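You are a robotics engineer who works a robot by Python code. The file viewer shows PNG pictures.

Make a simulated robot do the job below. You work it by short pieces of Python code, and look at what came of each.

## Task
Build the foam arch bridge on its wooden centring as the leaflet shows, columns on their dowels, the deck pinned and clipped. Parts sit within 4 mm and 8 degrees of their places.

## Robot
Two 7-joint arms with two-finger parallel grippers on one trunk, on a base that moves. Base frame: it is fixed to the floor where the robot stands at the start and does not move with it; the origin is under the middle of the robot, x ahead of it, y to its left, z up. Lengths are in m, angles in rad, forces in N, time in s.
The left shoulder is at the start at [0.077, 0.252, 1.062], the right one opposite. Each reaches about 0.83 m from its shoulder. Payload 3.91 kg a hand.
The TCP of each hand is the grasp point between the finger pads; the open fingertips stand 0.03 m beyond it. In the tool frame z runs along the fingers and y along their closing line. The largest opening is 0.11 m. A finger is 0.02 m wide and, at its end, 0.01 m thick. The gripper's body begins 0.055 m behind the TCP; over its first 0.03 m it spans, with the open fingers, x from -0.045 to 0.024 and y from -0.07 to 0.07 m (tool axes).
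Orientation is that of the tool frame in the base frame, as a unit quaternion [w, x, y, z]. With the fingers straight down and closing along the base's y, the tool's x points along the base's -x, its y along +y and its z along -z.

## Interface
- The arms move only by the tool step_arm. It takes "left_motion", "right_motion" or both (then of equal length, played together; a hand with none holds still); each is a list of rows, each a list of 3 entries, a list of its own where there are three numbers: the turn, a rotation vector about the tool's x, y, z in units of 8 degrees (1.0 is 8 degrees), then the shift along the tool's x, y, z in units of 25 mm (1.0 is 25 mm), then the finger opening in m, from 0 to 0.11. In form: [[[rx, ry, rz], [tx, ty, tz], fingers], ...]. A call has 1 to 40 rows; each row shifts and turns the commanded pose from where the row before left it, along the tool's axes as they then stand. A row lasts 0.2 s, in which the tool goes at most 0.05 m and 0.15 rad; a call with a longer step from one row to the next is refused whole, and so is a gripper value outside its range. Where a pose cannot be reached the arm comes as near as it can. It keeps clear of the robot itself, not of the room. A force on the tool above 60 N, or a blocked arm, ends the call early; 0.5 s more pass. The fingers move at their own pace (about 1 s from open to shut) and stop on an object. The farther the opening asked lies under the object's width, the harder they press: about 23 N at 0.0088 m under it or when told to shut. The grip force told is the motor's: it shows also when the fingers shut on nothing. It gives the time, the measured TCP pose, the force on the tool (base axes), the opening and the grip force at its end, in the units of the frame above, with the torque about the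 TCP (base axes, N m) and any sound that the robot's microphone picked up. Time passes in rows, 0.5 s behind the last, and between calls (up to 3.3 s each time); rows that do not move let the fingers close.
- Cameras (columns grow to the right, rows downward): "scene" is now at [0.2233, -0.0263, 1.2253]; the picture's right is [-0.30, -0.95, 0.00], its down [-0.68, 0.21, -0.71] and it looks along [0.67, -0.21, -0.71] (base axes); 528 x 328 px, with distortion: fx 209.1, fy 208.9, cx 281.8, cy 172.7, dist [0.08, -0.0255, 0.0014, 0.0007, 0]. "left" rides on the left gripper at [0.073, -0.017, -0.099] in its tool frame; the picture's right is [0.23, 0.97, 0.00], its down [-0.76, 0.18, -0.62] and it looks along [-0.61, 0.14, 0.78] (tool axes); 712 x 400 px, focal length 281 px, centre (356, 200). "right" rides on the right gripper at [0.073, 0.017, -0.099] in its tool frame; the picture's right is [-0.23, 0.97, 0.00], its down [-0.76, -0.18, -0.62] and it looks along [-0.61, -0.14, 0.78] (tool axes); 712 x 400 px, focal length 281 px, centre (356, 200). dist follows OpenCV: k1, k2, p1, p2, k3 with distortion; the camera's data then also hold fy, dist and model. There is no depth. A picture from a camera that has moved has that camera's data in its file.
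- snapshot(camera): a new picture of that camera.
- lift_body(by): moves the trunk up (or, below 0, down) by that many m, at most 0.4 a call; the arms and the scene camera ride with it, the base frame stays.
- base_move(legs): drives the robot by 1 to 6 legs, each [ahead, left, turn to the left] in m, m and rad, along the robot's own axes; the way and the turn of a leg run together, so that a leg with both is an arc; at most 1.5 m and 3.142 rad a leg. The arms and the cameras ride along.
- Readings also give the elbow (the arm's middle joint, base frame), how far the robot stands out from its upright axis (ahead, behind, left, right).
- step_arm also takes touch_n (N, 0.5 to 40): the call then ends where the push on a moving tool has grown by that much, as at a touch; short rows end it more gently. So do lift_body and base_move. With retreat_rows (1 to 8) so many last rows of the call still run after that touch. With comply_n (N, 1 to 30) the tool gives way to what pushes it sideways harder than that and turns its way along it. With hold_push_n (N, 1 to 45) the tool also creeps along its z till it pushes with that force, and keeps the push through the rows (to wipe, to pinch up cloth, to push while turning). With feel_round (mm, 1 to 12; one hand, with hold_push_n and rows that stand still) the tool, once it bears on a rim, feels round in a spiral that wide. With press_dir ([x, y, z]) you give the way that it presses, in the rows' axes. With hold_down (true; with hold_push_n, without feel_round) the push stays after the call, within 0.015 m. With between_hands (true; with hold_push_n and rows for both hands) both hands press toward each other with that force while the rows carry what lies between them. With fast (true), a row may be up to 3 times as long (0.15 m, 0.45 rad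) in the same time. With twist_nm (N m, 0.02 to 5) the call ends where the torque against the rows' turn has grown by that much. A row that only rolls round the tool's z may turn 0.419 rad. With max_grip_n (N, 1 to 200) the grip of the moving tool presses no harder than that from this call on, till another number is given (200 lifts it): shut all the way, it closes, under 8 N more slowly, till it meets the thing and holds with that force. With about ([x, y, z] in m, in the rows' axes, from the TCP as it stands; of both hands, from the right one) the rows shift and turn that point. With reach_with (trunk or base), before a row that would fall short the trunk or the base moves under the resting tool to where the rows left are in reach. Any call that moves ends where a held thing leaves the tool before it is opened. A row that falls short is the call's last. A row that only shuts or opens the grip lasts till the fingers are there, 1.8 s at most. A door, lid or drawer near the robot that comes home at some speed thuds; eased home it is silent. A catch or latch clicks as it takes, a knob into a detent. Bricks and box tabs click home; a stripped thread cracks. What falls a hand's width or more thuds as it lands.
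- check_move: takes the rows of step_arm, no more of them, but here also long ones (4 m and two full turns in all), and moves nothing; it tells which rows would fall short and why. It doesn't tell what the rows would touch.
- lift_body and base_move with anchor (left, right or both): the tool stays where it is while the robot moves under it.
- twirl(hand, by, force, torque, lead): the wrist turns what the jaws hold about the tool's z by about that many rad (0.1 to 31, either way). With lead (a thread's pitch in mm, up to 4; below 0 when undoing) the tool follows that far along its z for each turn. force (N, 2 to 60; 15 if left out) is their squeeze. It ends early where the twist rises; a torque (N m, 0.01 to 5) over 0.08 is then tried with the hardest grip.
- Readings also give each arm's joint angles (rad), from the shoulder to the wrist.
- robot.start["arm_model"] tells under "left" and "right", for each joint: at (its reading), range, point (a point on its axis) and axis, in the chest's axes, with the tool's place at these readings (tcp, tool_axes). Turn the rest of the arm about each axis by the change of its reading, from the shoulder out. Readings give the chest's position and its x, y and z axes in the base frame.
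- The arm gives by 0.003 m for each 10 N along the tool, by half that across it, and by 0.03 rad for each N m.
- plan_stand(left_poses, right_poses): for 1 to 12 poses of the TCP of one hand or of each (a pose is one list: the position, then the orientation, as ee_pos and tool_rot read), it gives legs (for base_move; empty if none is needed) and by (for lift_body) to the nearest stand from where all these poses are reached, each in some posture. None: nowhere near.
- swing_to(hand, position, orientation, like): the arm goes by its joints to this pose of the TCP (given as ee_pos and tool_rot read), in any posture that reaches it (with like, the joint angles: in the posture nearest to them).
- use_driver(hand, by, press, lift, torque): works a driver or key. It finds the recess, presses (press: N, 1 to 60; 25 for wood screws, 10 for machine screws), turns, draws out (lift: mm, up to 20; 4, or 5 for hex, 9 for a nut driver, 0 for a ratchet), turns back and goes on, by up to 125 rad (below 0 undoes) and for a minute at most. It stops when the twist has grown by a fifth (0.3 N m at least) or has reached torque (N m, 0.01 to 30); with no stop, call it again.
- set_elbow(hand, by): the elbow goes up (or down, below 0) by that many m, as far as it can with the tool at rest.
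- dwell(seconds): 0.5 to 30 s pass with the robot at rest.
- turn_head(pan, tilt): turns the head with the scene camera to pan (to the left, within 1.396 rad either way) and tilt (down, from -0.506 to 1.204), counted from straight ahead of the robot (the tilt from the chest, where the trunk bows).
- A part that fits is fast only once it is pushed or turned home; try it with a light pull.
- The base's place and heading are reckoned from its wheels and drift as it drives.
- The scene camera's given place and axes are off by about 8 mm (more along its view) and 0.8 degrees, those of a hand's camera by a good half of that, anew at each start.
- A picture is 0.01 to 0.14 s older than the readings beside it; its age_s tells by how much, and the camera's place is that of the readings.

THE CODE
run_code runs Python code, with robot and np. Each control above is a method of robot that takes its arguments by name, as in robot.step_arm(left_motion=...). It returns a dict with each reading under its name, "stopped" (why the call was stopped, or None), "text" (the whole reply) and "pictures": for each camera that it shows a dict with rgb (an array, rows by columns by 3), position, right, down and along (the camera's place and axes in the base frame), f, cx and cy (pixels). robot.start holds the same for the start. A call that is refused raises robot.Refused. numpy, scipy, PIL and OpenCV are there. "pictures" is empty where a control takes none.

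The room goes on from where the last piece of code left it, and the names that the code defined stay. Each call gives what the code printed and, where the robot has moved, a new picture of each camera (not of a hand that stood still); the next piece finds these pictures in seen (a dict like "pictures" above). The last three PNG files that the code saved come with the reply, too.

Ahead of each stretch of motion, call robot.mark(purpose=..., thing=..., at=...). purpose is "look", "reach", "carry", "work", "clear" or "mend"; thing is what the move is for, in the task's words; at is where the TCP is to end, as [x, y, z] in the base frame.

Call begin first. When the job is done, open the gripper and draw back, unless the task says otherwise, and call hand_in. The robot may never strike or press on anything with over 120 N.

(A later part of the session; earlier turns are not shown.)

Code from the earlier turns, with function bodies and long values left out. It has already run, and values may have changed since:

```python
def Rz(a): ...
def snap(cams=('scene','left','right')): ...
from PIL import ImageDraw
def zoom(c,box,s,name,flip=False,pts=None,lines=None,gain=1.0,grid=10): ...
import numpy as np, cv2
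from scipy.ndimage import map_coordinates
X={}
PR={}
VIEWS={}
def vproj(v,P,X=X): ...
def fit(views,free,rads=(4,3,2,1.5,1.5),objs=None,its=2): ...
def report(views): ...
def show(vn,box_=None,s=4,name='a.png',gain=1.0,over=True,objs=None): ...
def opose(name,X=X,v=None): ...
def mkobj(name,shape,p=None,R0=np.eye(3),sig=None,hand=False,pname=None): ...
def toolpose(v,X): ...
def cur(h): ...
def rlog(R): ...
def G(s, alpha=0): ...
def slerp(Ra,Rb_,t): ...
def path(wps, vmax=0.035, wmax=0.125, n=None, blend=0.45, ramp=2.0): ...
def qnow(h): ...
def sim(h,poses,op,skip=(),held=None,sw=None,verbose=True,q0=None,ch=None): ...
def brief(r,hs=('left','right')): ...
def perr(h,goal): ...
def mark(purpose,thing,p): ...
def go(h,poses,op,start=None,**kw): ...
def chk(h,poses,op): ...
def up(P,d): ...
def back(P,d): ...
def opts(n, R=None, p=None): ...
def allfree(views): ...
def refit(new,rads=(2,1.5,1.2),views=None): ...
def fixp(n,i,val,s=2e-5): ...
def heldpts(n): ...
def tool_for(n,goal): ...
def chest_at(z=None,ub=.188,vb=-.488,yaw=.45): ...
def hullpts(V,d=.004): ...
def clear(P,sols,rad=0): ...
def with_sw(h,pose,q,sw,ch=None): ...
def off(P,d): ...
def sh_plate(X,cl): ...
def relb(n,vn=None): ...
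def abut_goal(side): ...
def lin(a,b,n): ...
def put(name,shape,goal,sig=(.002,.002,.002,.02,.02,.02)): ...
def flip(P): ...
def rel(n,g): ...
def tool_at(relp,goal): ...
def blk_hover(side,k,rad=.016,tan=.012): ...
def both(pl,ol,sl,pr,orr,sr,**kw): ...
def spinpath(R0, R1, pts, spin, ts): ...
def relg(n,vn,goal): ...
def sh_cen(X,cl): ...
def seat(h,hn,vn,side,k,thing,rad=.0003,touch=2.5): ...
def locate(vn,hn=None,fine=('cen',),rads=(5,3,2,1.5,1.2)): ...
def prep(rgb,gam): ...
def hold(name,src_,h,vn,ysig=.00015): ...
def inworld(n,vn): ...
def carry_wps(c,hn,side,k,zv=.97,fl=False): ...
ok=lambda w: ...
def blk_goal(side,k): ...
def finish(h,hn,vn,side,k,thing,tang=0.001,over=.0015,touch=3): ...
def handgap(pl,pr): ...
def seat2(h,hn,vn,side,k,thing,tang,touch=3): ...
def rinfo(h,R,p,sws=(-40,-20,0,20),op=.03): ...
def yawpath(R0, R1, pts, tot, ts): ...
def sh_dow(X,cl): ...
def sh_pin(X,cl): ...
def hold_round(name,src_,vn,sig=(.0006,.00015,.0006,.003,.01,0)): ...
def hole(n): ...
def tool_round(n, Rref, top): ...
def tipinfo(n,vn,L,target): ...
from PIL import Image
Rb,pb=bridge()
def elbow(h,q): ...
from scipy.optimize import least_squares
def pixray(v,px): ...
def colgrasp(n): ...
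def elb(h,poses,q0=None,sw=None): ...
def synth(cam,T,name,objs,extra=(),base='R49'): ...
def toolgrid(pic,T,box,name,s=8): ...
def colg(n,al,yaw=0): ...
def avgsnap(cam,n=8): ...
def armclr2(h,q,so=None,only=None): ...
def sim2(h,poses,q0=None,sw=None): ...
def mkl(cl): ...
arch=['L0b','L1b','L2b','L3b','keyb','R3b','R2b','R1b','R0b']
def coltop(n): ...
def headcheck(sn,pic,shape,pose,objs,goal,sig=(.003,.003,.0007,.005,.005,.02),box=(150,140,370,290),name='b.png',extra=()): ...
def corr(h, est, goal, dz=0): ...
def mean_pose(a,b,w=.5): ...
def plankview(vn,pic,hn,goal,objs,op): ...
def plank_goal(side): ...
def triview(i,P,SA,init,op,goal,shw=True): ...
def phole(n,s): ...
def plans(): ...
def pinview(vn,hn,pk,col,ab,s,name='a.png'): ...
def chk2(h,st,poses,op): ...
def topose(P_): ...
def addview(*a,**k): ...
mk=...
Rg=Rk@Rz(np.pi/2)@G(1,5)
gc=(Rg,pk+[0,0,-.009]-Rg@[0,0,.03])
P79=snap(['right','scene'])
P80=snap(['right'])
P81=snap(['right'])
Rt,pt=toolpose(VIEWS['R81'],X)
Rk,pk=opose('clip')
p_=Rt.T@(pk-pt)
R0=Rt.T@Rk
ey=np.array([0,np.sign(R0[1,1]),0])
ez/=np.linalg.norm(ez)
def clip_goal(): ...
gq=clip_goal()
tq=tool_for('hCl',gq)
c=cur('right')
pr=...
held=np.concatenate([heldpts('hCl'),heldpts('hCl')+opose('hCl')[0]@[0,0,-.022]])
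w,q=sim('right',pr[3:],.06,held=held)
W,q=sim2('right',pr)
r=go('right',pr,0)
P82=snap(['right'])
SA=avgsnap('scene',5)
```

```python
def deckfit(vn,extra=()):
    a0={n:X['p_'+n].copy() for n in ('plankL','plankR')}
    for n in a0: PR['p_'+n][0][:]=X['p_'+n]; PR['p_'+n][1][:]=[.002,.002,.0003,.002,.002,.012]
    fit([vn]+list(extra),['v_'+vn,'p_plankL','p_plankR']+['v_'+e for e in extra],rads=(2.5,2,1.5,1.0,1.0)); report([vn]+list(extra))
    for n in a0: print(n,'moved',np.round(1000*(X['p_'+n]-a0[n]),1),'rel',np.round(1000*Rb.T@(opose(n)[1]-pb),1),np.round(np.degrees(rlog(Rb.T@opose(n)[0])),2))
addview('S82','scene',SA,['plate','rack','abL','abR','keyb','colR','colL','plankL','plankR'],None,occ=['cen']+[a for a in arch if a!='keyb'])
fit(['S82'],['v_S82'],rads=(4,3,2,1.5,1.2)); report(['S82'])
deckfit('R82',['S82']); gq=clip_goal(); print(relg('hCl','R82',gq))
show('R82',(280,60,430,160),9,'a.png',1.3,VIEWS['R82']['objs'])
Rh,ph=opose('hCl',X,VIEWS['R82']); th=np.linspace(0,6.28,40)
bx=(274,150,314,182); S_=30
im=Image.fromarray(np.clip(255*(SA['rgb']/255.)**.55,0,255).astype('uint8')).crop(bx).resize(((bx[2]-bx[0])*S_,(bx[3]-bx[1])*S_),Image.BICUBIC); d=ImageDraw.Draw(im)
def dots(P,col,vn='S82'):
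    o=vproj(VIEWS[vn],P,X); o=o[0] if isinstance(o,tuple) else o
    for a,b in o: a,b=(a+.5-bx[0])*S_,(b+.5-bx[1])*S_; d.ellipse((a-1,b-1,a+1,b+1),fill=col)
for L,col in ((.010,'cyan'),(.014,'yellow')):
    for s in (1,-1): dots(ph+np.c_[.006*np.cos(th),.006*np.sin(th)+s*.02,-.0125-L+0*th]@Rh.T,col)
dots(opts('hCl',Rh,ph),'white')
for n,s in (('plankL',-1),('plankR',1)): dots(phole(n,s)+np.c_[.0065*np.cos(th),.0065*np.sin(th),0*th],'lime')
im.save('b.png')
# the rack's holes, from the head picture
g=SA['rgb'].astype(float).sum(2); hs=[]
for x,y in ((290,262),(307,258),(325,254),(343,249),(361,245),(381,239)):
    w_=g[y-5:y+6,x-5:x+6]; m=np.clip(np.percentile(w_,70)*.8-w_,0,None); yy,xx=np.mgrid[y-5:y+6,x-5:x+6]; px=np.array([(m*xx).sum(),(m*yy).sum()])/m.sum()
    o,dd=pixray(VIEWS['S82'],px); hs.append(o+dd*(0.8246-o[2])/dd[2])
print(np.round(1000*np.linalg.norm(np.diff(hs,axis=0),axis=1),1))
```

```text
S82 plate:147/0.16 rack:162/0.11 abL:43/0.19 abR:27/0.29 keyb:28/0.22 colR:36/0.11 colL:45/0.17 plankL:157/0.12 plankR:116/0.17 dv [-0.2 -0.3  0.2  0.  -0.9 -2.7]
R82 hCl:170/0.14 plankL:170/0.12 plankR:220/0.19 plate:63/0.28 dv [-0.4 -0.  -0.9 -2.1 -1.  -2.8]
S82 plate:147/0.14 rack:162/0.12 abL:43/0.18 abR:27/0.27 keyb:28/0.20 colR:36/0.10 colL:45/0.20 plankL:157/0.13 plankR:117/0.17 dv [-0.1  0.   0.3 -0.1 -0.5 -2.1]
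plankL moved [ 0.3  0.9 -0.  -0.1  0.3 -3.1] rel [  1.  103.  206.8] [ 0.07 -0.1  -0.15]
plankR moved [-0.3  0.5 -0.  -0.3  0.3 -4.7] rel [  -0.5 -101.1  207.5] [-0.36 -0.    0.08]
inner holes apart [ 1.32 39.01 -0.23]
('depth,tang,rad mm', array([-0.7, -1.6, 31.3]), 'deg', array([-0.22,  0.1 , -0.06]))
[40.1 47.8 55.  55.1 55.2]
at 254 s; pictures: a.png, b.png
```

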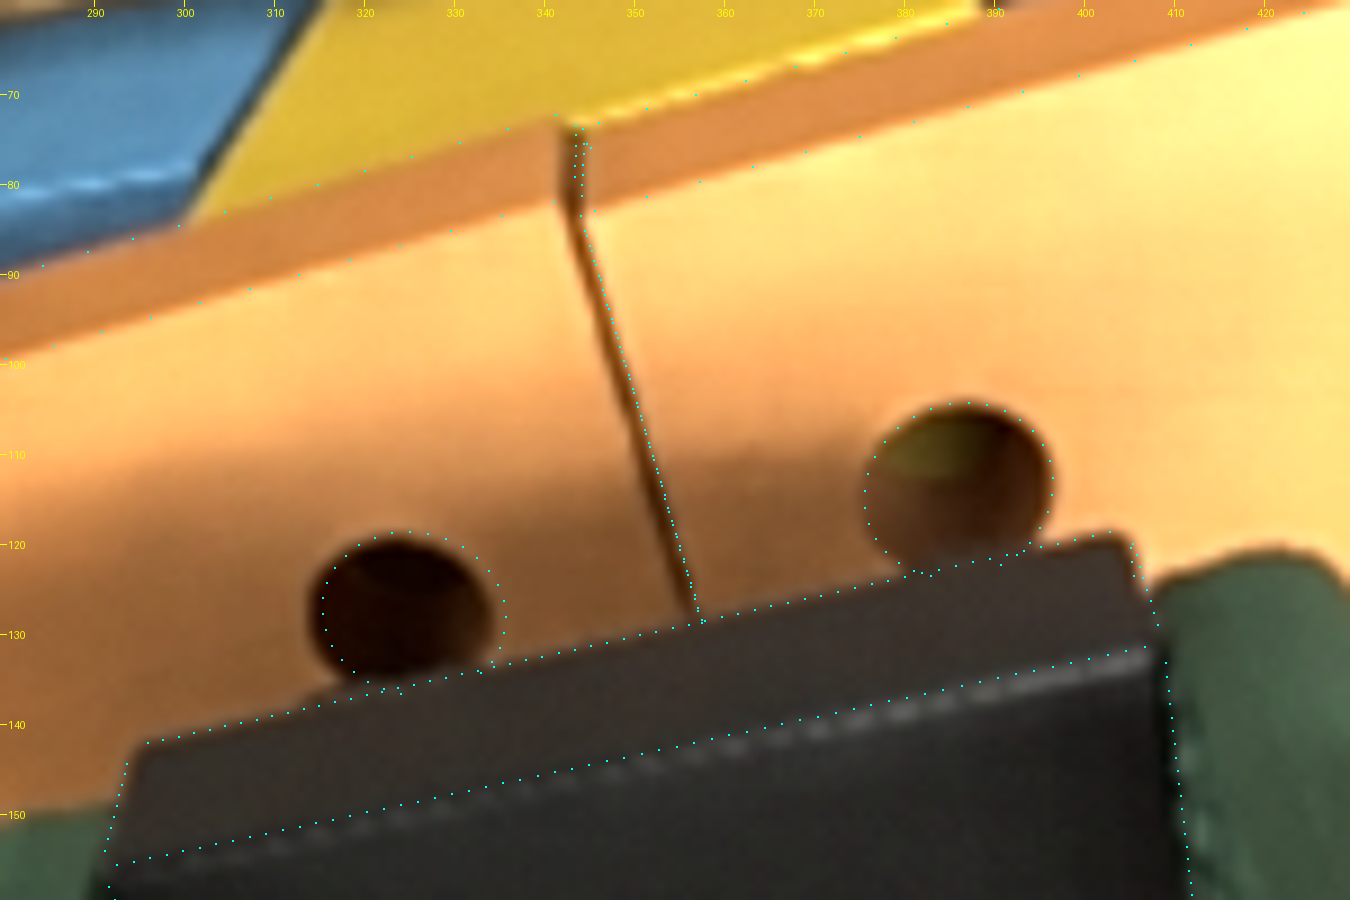

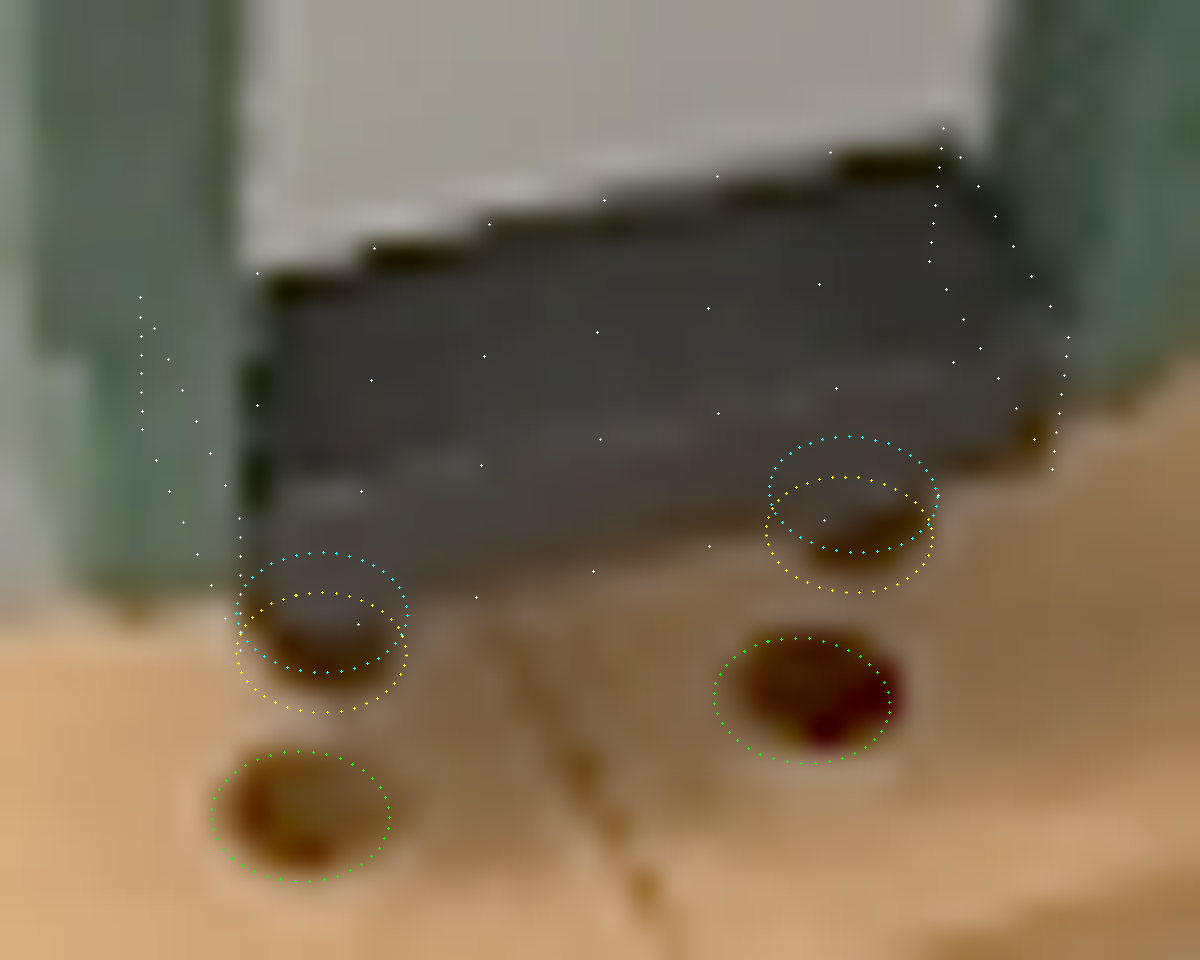

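```python
def P2(v,P):
    o=vproj(v,np.atleast_2d(P),X); return o[0] if isinstance(o,tuple) else o
def holefit(vn,c0,angs,r0=.0065):
    v=VIEWS[vn]; g=cv2.GaussianBlur(v['pic']['rgb'][:,:,0].astype(float),(0,0),.6); c=np.array(c0)
    for it in range(3):
        pts=[]; rs=np.linspace(r0-.0022,r0+.0022,45)
        for a in np.radians(angs):
            u_=np.array([np.cos(a),np.sin(a),0]); px=P2(v,c+rs[:,None]*u_); s=np.gradient(map_coordinates(g,[px[:,1],px[:,0]],order=3)); k=np.argmax(s); pts.append(c+rs[k]*u_)
        pts=np.array(pts); f=least_squares(lambda a:1000*(np.linalg.norm(pts[:,:2]-a[:2],axis=1)-r0),c[:2],loss='soft_l1',f_scale=.15); c=np.r_[f.x,c[2]]
    print('hole',np.round(c,4),'shift',np.round(1000*(c-c0),2),'rms %.2f'%np.sqrt(np.mean(f.fun**2))); return c
angs=np.arange(75,286,10)
hL_=holefit('R82',phole('plankL',-1),angs); hR_=holefit('R82',phole('plankR',1),angs)
print('apart',1000*(hL_-hR_))
def goal_from(a,b):
    ey=a-b; ey[2]=0; ey/=np.linalg.norm(ey); return np.array([np.cross(ey,[0,0,1.]),ey,[0,0,1.]]).T,(a+b)/2+[0,0,X['clip'][2]]
gq=goal_from(hL_,hR_); print(relg('hCl','R82',gq), np.degrees(rlog(gq[0])))
X['p_plankR'][1]+=(hR_-phole('plankR',1))[1]
```

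```text
hole [ 0.6551 -0.6218  1.021 ] shift [ 0.02 -0.19  0.  ] rms 0.10
hole [ 0.654  -0.6617  1.0213] shift [ 0.2  -1.09  0.  ] rms 0.05
apart [ 1.1386 39.9038 -0.227 ]
('depth,tang,rad mm', array([-0.8, -0.9, 31.3]), 'deg', array([-0.22,  0.1 , -0.37])) [ 0.      0.     -1.6344]
at 254 s; pictures: none, as the robot has not moved
```

```python
est=opose('hCl',X,VIEWS['R82']); c,t=corr('right',est,gq,0)
mark('carry','clip to the joint of the deck',t[1])
r=go('right',path([c,up(t,.021),up(t,.016)],n=4),0); brief(r,('right',))
def clipview(vn,name='a.png'):
    P=snap(['right'])
    addview(vn,'right',P['right'],['plankL','plankR','plate','keyb','hCl'],.0592,occ=['cen']+[a for a in arch if a!='keyb'])
    X['v_'+vn][:]=X['v_R82']
    fit([vn],['v_'+vn],rads=(3,2,1.5),objs=['plankL','plate','keyb']); fit([vn],['v_'+vn],rads=(1.0,1.0),objs=['plankL','plankR','plate','keyb']); fit([vn],['p_hCl'],rads=(1.5,1.2),objs=['hCl']); report([vn]); print(relg('hCl',vn,gq))
    show(vn,(260,40,450,200),7,name,1.2,VIEWS[vn]['objs'])
clipview('R83')
```

```text
right t=255.7 p [ 0.6516 -0.6423  1.0723] open 0.0592 grip 18.2 F [-0.6  0.3  0.7] q [2.182, 0.438, -1.653, 1.73, -1.433, 1.511, -2.049] sw 8 armclr (0.1329, 'R2b')
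stopped: None | chest [ 0.221 -0.47   1.194] | ["right joints allow a turn about the tool's z of: [5.411, -0.873]"]
R83 plankL:156/0.13 plate:74/0.22 keyb:45/0.54 plankR:203/0.22 hCl:163/0.16 dv [-0.3 -0.1 -0.6  2.3 -1.9  2.3]
('depth,tang,rad mm', array([-1.2,  0.8, 17.3]), 'deg', array([ 0.14, -0.16,  0.06]))
at 256 s; pictures: scene, right, a.png
```

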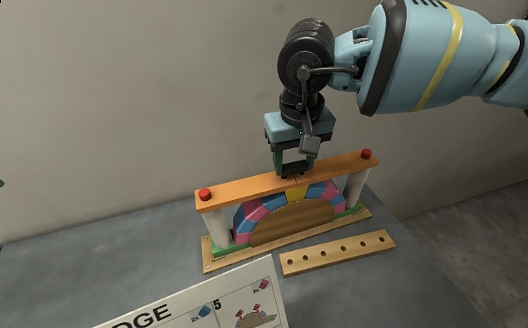

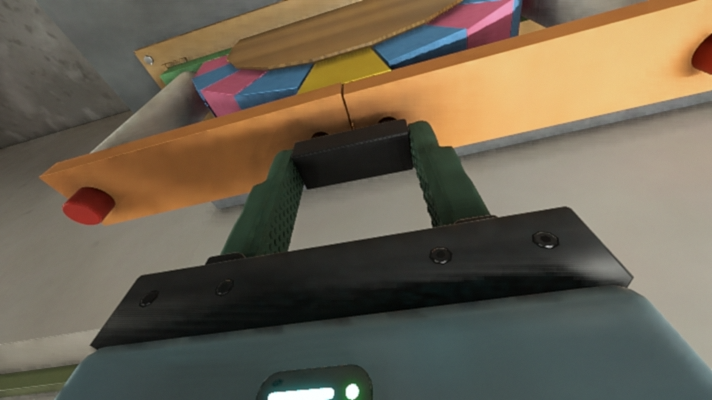

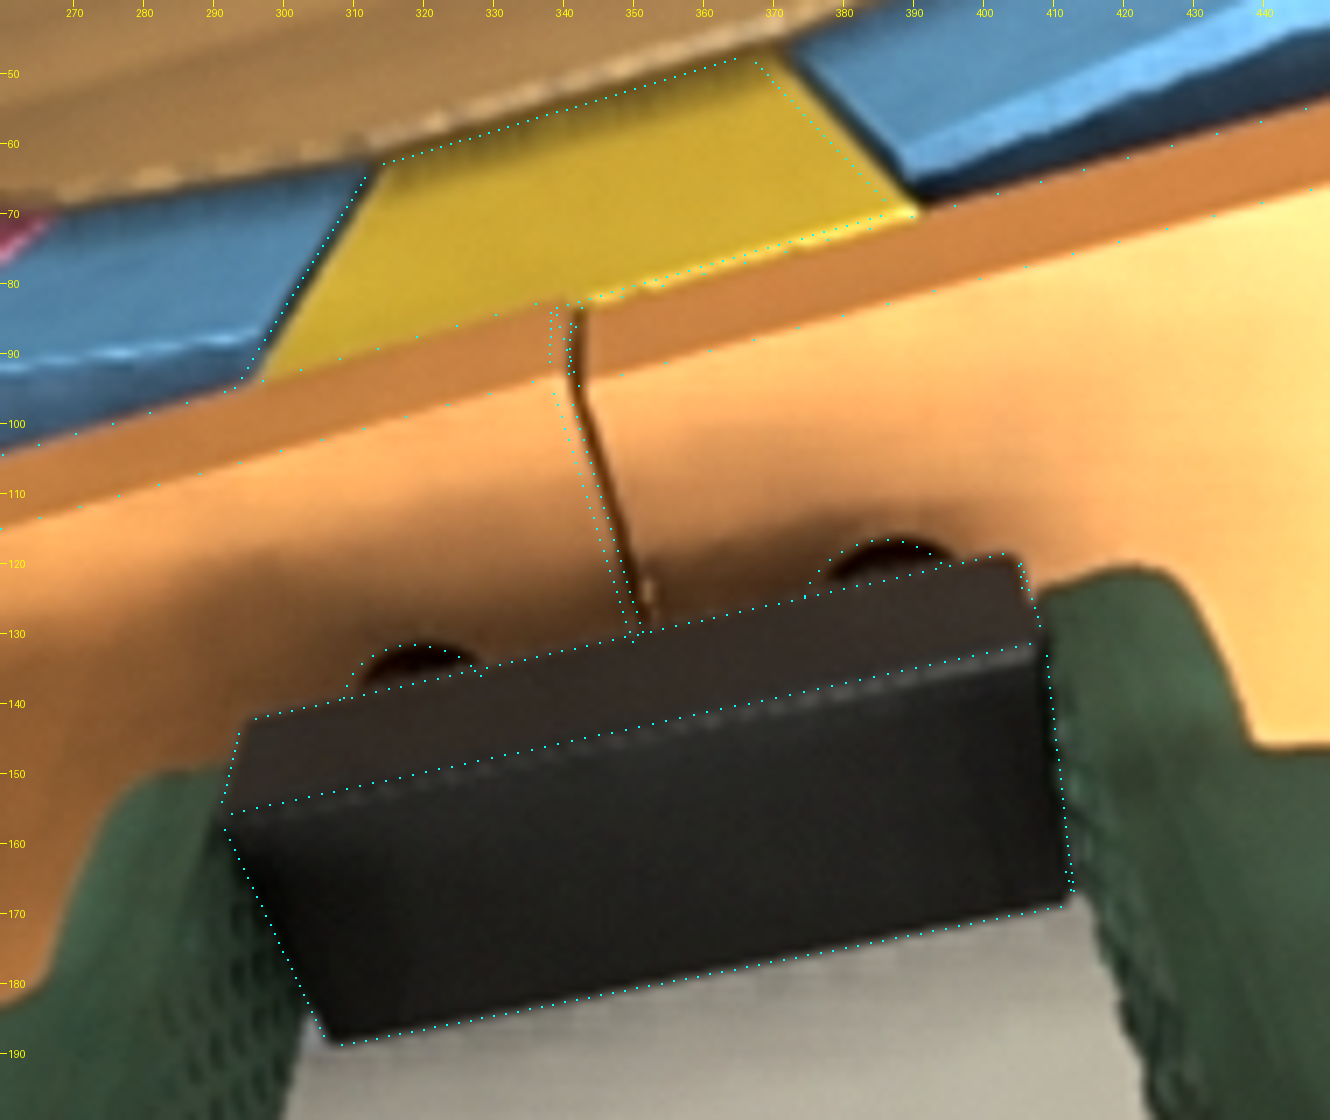

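```python
angs=np.arange(135,226,5)
a=holefit('R83',hL_,angs); b=holefit('R83',hR_,angs); g2_=goal_from(a,b); print(1000*(a-b), relg('hCl','R83',g2_))
# the gap's middle line as a second check
def gapv(vn):
    v=VIEWS[vn]; g=cv2.GaussianBlur(v['pic']['rgb'][:,:,0].astype(float),(0,0),.5); m=(hL_+hR_)/2; out=[]
    for du in (-.022,-.019,-.016,-.013):
        vs_=np.linspace(-.003,.003,61); px=P2(v,m+np.c_[du+0*vs_,vs_,0*vs_]); s=map_coordinates(g,[px[:,1],px[:,0]],order=3); out.append(vs_[np.argmin(s)])
    return np.round(1000*np.array(out),2)
print(gapv('R82'),gapv('R83'))
```

```text
hole [ 0.6552 -0.6204  1.021 ] shift [0.09 1.41 0.  ] rms 0.06
hole [ 0.6539 -0.6605  1.0213] shift [-0.05  1.16  0.  ] rms 0.05
[ 1.2814 40.1515 -0.227 ] ('depth,tang,rad mm', array([-1.1, -0.4, 17.3]), 'deg', array([ 0.14, -0.16,  0.25]))
[0.  0.1 0.  0.1] [1.3 1.3 1.3 1.4]
at 256 s; pictures: none, as the robot has not moved
```

```python
est=opose('hCl',X,VIEWS['R83']); g_=(slerp(est[0],g2_[0],.6),g2_[1]+[-.0002,0,0]); c,t=corr('right',est,g_,0)
mark('work','clip into both deck planks',t[1])
r=go('right',[up(t,.016),up(t,.0145),up(t,.012),up(t,.009),up(t,.005),up(t,.001),up(t,-.0035)],0,touch_n=5); brief(r,('right',)); print((cur('right')[1]-c[1])*1000)
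clipview('R84')
zoom(avgsnap('scene',4),(250,130,340,210),12,'b.png',1.6)
```

```text
right t=257.8 p [ 0.6531 -0.6428  1.0576] open 0.0592 grip 17.6 F [ 0.8 -0.4  1. ] q [2.154, 0.435, -1.665, 1.73, -1.461, 1.492, -2.047] sw 8 armclr (0.1235, 'R2b')
stopped: stopped in row 7 (right hand): the force on the tool changed by as much as was asked; the commanded pose now lies on the row's line, as far along as the tool got | chest [ 0.221 -0.47   1.194] | ["right joints allow a turn about the tool's z of: [5.061, -0.873]", "stopped in row 7 (right hand): the force on the tool changed by as much as was asked; the commanded pose now lies on the row's line, as far along as the tool got"]
[  1.4445  -0.4511 -14.7   ]
R84 plankL:146/0.27 plate:70/0.30 keyb:49/0.82 plankR:200/0.34 hCl:169/0.18 dv [-1.9 -0.3 -0.4  1.1 -3.5 -0.2]
('depth,tang,rad mm', array([0.5, 1.4, 2.2]), 'deg', array([ 0.12, -0.19,  0.1 ]))
at 258 s; pictures: scene, right, a.png, b.png
```

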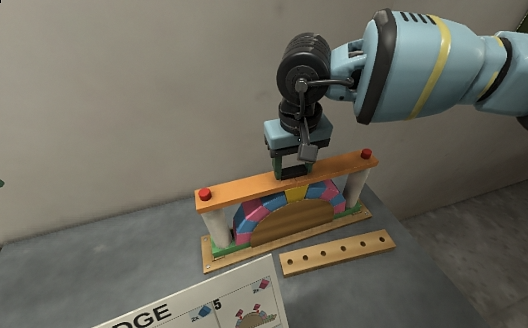

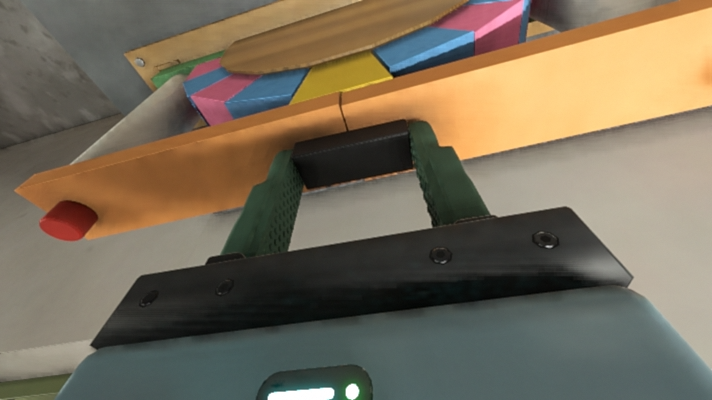

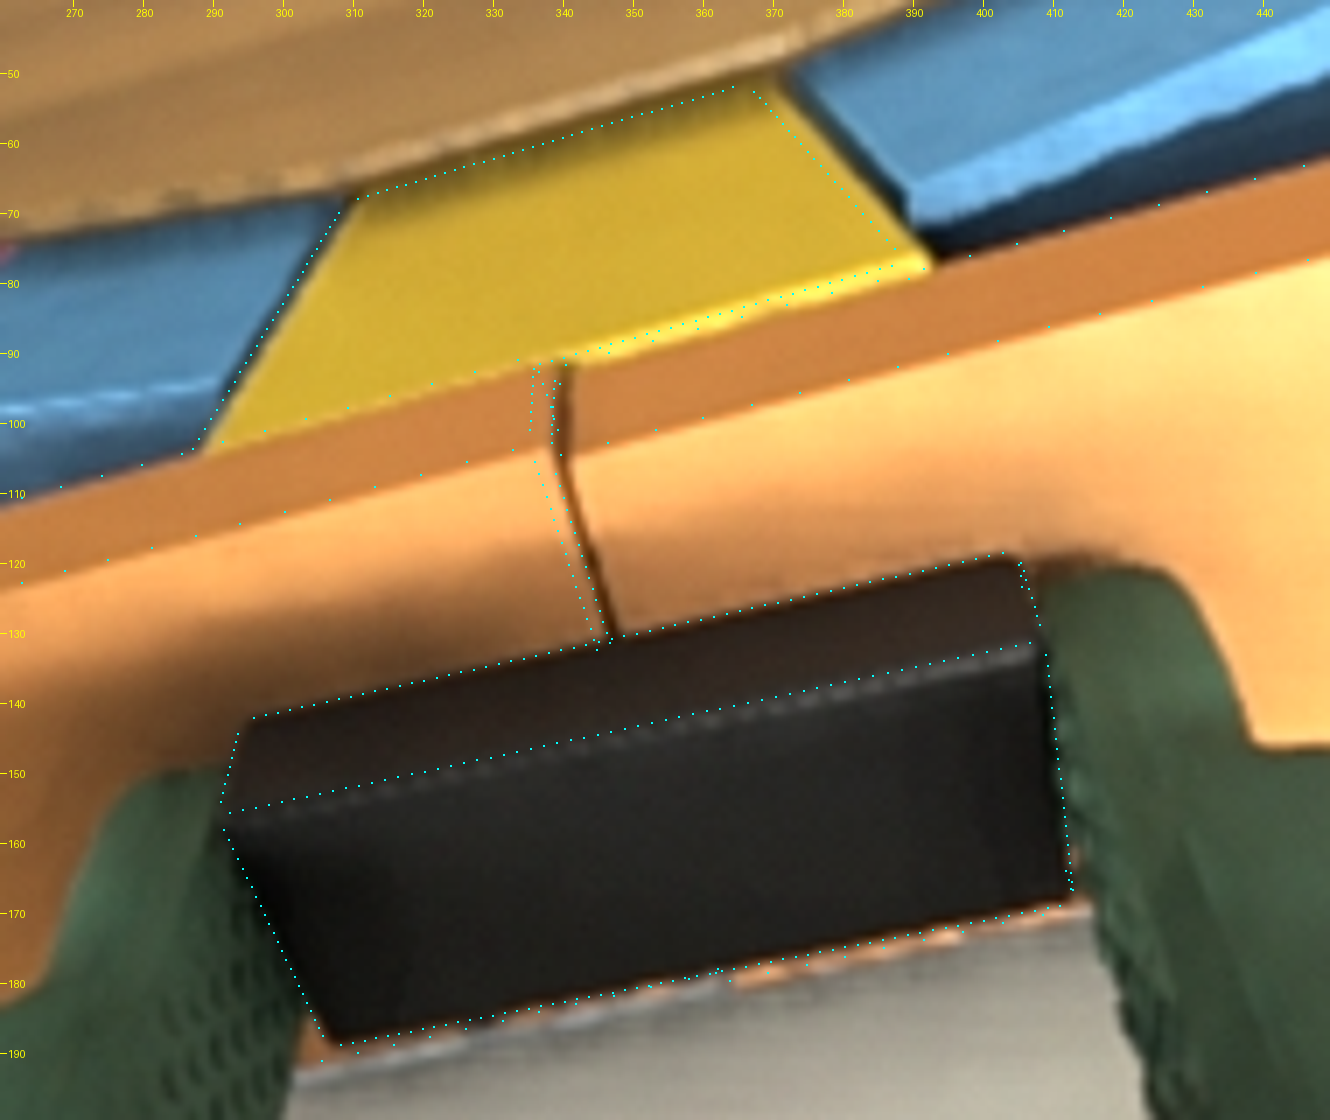

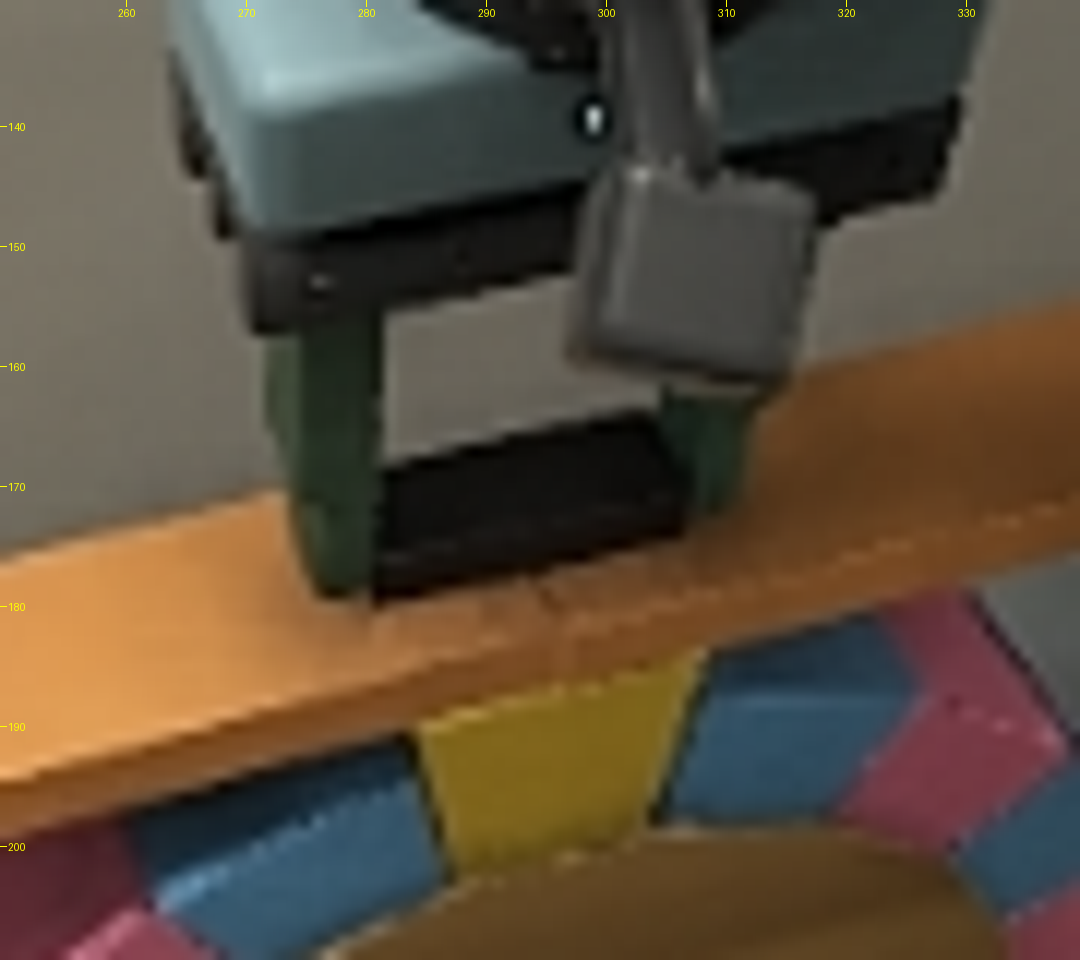

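```python
c=cur('right'); e=up(c,-.0055)
mark('work','clip into both deck planks',up(c,-.001)[1])
r=go('right',lin(c,e,2)+[e,e],0); brief(r,('right',)); print((cur('right')[1]-c[1])*1000); print(r['right_moment'])
P85=snap(['right']); zoom(P85['right'],(260,40,450,200),7,'a.png',1.2)
def shift(a,b,box):
    f=lambda p:p['rgb'][box[1]:box[3],box[0]:box[2]].astype(np.float32).mean(2); w=np.eye(2,3,dtype=np.float32)
    cv2.findTransformECC(f(a),f(b),w,cv2.MOTION_TRANSLATION,(3,100,1e-6),None,3); return np.round(w[:,2],2)
for nm,bx in (('joint',(320,80,365,120)),('keystone',(280,50,400,85)),('clip',(295,160,330,195))): print(nm,shift(VIEWS['R84']['pic'],P85['right'],bx))
```

```text
right t=258.6 p [ 0.6533 -0.6427  1.0572] open 0.0592 grip 18.3 F [-1.5 -0.  10.5] q [2.152, 0.433, -1.665, 1.724, -1.463, 1.494, -2.047] sw 8 armclr (0.1224, 'R2b')
stopped: None | chest [ 0.22  -0.468  1.194] | ["right joints allow a turn about the tool's z of: [5.061, -0.873]"]
[ 0.214   0.0647 -0.4   ]
[-0.2, 0.04, 0.04]
joint [-0.02 -0.02]
keystone [ 0.28 -0.25]
clip [-0.02 -0.13]
at 259 s; pictures: scene, a.png
```

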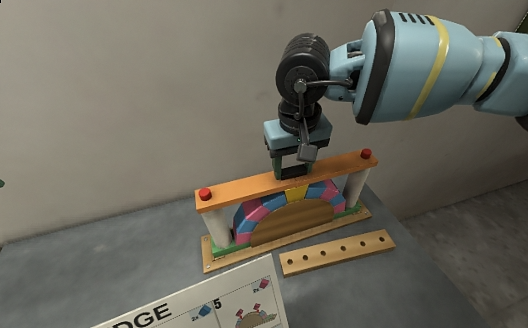

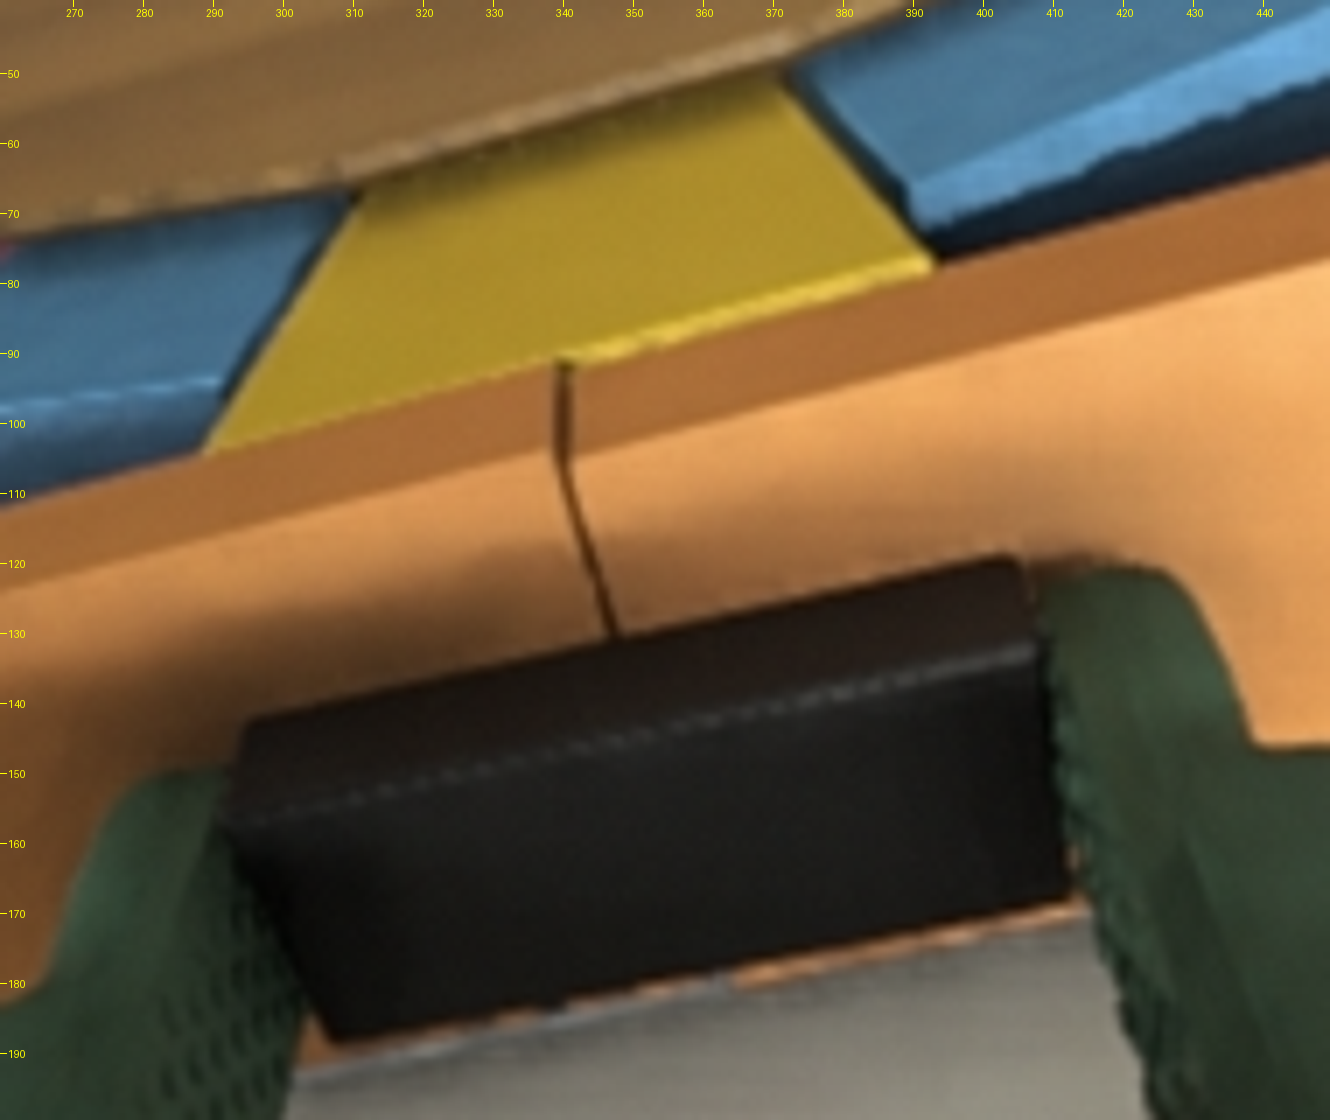

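```python
c=cur('right'); e=up(c,.007)
mark('work','clip: light pull',up(c,.002)[1])
r=go('right',lin(c,e,2)+[e,e],0); brief(r,('right',)); print((cur('right')[1]-c[1])*1000); print(r['right_moment'])
P86=snap(['right']); zoom(P86['right'],(260,40,450,200),7,'a.png',1.2)
for nm,bx in (('joint',(320,85,365,120)),('keystone',(280,45,400,80)),('clip',(295,160,330,195))): print(nm,shift(P85['right'],P86['right'],bx))
```

```text
right t=259.6 p [ 0.6549 -0.6425  1.0583] open 0.0592 grip 17.8 F [ 0.2  0.4 -1.2] q [2.154, 0.433, -1.66, 1.726, -1.459, 1.496, -2.047] sw 8 armclr (0.1243, 'R2b')
stopped: None | chest [ 0.222 -0.468  1.195] | ["right joints allow a turn about the tool's z of: [5.061, -0.873]"]
[1.563  0.2388 1.1   ]
[0.0, 0.01, 0.02]
joint [-0.74 -0.66]
keystone [-1.44 -0.57]
clip [-0.36 -0.36]
at 260 s; pictures: scene, a.png
```

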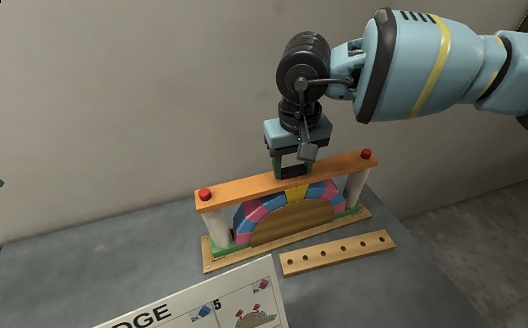

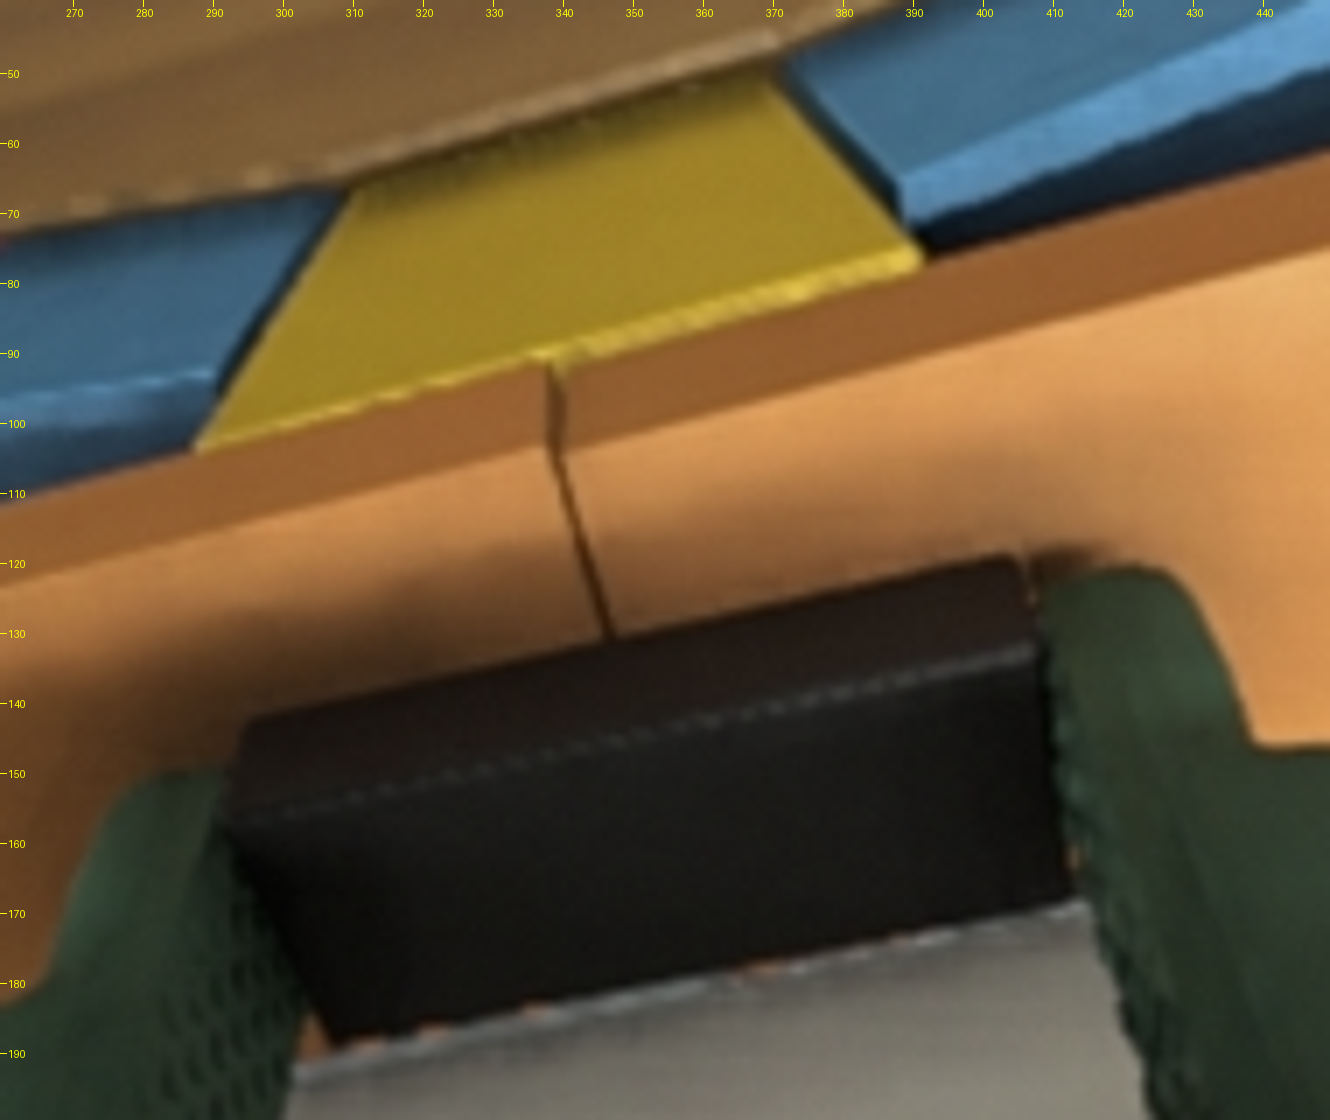

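```python
c=cur('right'); a=off(c,[-.0012,0,-.0004]); e=off(c,[-.0012,0,-.0105])
mark('work','clip into both deck planks',up(c,-.001)[1])
r=go('right',[a]+lin(a,e,3)+[e,e],0); brief(r,('right',)); print((cur('right')[1]-c[1])*1000); print(r['right_moment'])
P87=snap(['right']); zoom(P87['right'],(260,40,450,200),7,'a.png',1.2)
for nm,bx in (('joint',(320,85,365,120)),('keystone',(280,45,400,80)),('clip',(295,160,330,195))): print(nm,shift(P85['right'],P87['right'],bx))
```

```text
right t=260.9 p [ 0.6531 -0.6404  1.0571] open 0.0592 grip 17.6 F [-0.7 -0.6 16.6] q [2.149, 0.433, -1.662, 1.731, -1.471, 1.491, -2.04] sw 8 armclr (0.1215, 'R2b')
stopped: None | chest [ 0.22  -0.467  1.194] | ["right joints allow a turn about the tool's z of: [5.061, -0.873]"]
[-1.7818  2.0311 -1.2   ]
[-0.14, 0.01, 0.04]
joint [-1.31  1.63]
keystone [-2.1   1.13]
clip [0.04 0.35]
at 261 s; pictures: scene, a.png
```

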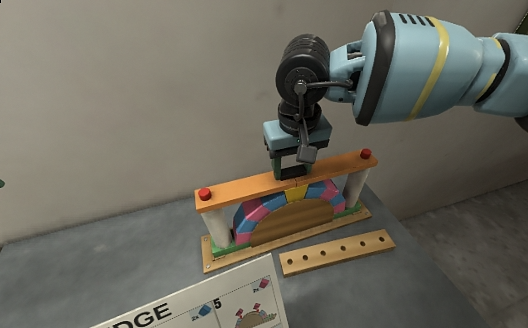

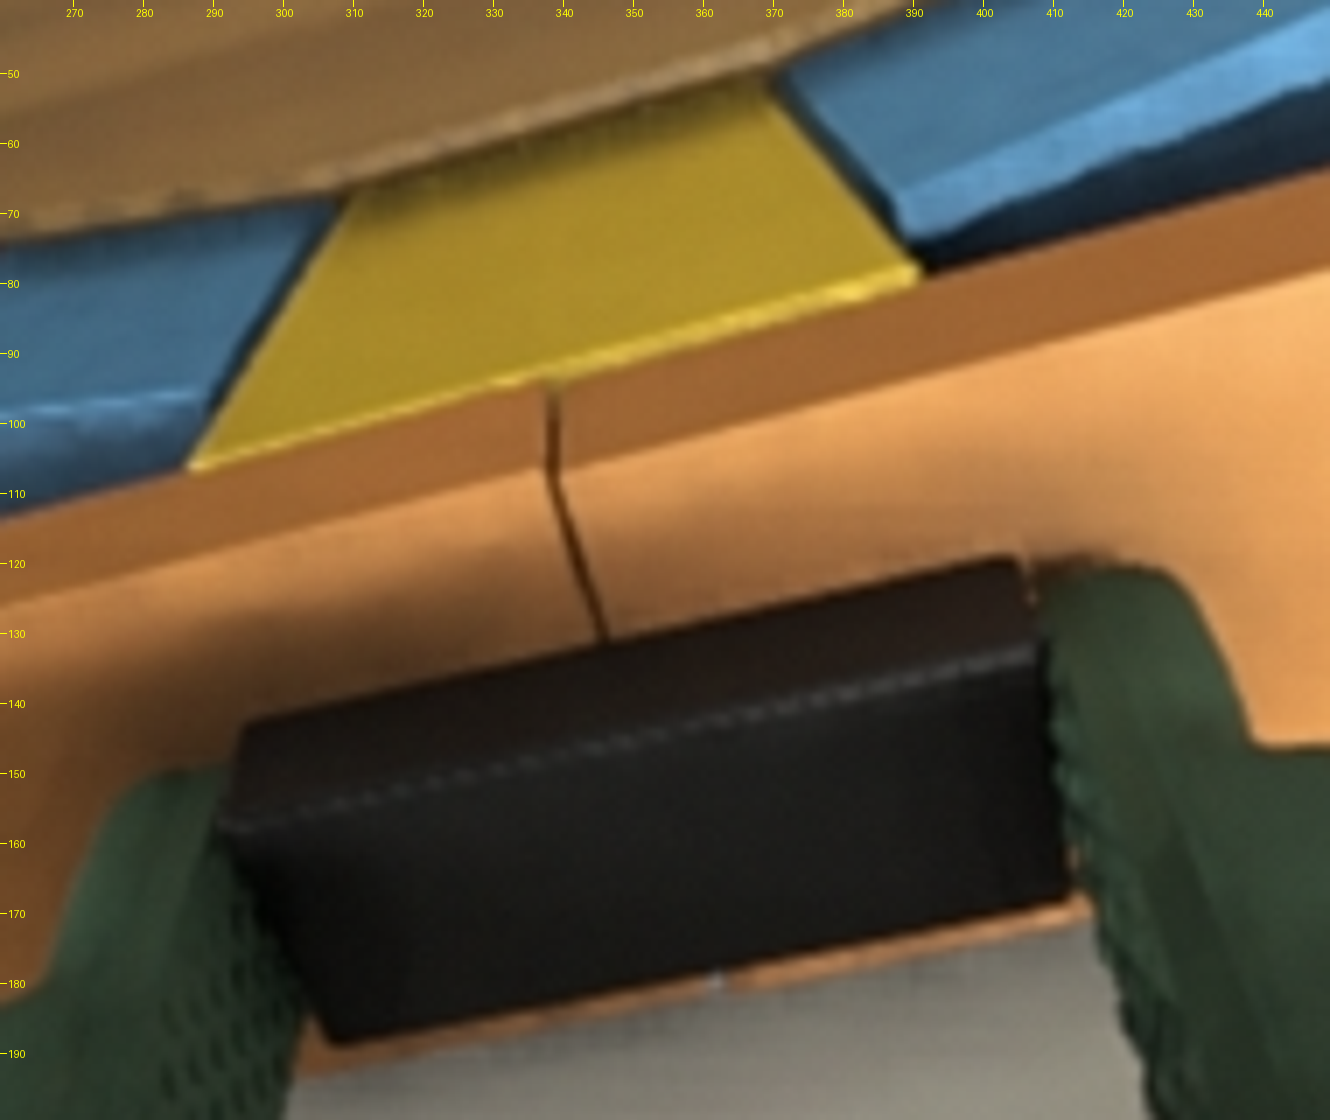

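```python
c=cur('right'); endp=(c[0],np.array([.53,-.72,1.15]))
pr=path([c,up(c,.05),endp],vmax=.035); sim('right',pr[1:],.08); sim2('right',pr); print(chk('right',pr,.08))
mark('clear','clip on the deck',endp[1])
r=go('right',[up(c,.0075),up(c,.0075)],[0,0.08]); brief(r,('right',))
c=cur('right'); r=go('right',path([c,up(c,.05),endp],vmax=.035),0.08); brief(r)
P88={'right':avgsnap('right',3),'left':avgsnap('left',3)}; SA=avgsnap('scene',8)
Image.fromarray(SA['rgb']).resize((1584,984),Image.LANCZOS).save('s.png')
Image.fromarray(P88['right']['rgb']).resize((1424,800),Image.LANCZOS).save('r.png')
```

```text
right 7 rows sw None fing 37 plankR@0 body 110 R2b@0 cam 128 L2b@0 arm 144 R2b@0 | ikerr 0.0001 end q [ 2.34  0.81 -1.53  2.14 -1.24  1.66 -1.99] swivel 3 minmargin j6 0.35
   arm2 upper 145 pinR@0 elbow 132 pinR@0 fore 141 L3b@0 cuff 129 L3b@0 wrist 144 L2b@0 sw 3 margin 0.35 [ 2.34  0.81 -1.53  2.14 -1.24  1.66 -1.99] elbow [ 0.359 -0.983  1.287]
every row is in reach
right t=261.6 p [ 0.6532 -0.6405  1.0575] open 0.0802 grip 0.0 F [0.2 0.2 0.8] q [2.15, 0.433, -1.66, 1.73, -1.463, 1.496, -2.044] sw 7 armclr (0.1235, 'R2b')
stopped: None | chest [ 0.222 -0.469  1.195] | ["right joints allow a turn about the tool's z of: [5.061, -0.873]"]
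left t=263.6 p [ 0.6814 -0.1683  1.1242] open 0.0705 grip 0.0 F [-0.3  0.1 -0.1] q [2.288, 1.323, -1.58, 1.93, 1.852, -1.745, -0.682] sw -7 armclr (0.1114, 'leaf')
right t=263.6 p [ 0.5312 -0.7197  1.1491] open 0.0802 grip 0.2 F [ 1.1  0.8 -0.1] q [2.339, 0.812, -1.515, 2.143, -1.244, 1.667, -1.974] sw 3 armclr (0.1843, 'L3b')
stopped: None | chest [ 0.222 -0.469  1.195] | ["right joints allow a turn about the tool's z of: [5.061, -1.047]"]
at 264 s; pictures: scene, right, s.png, r.png
```

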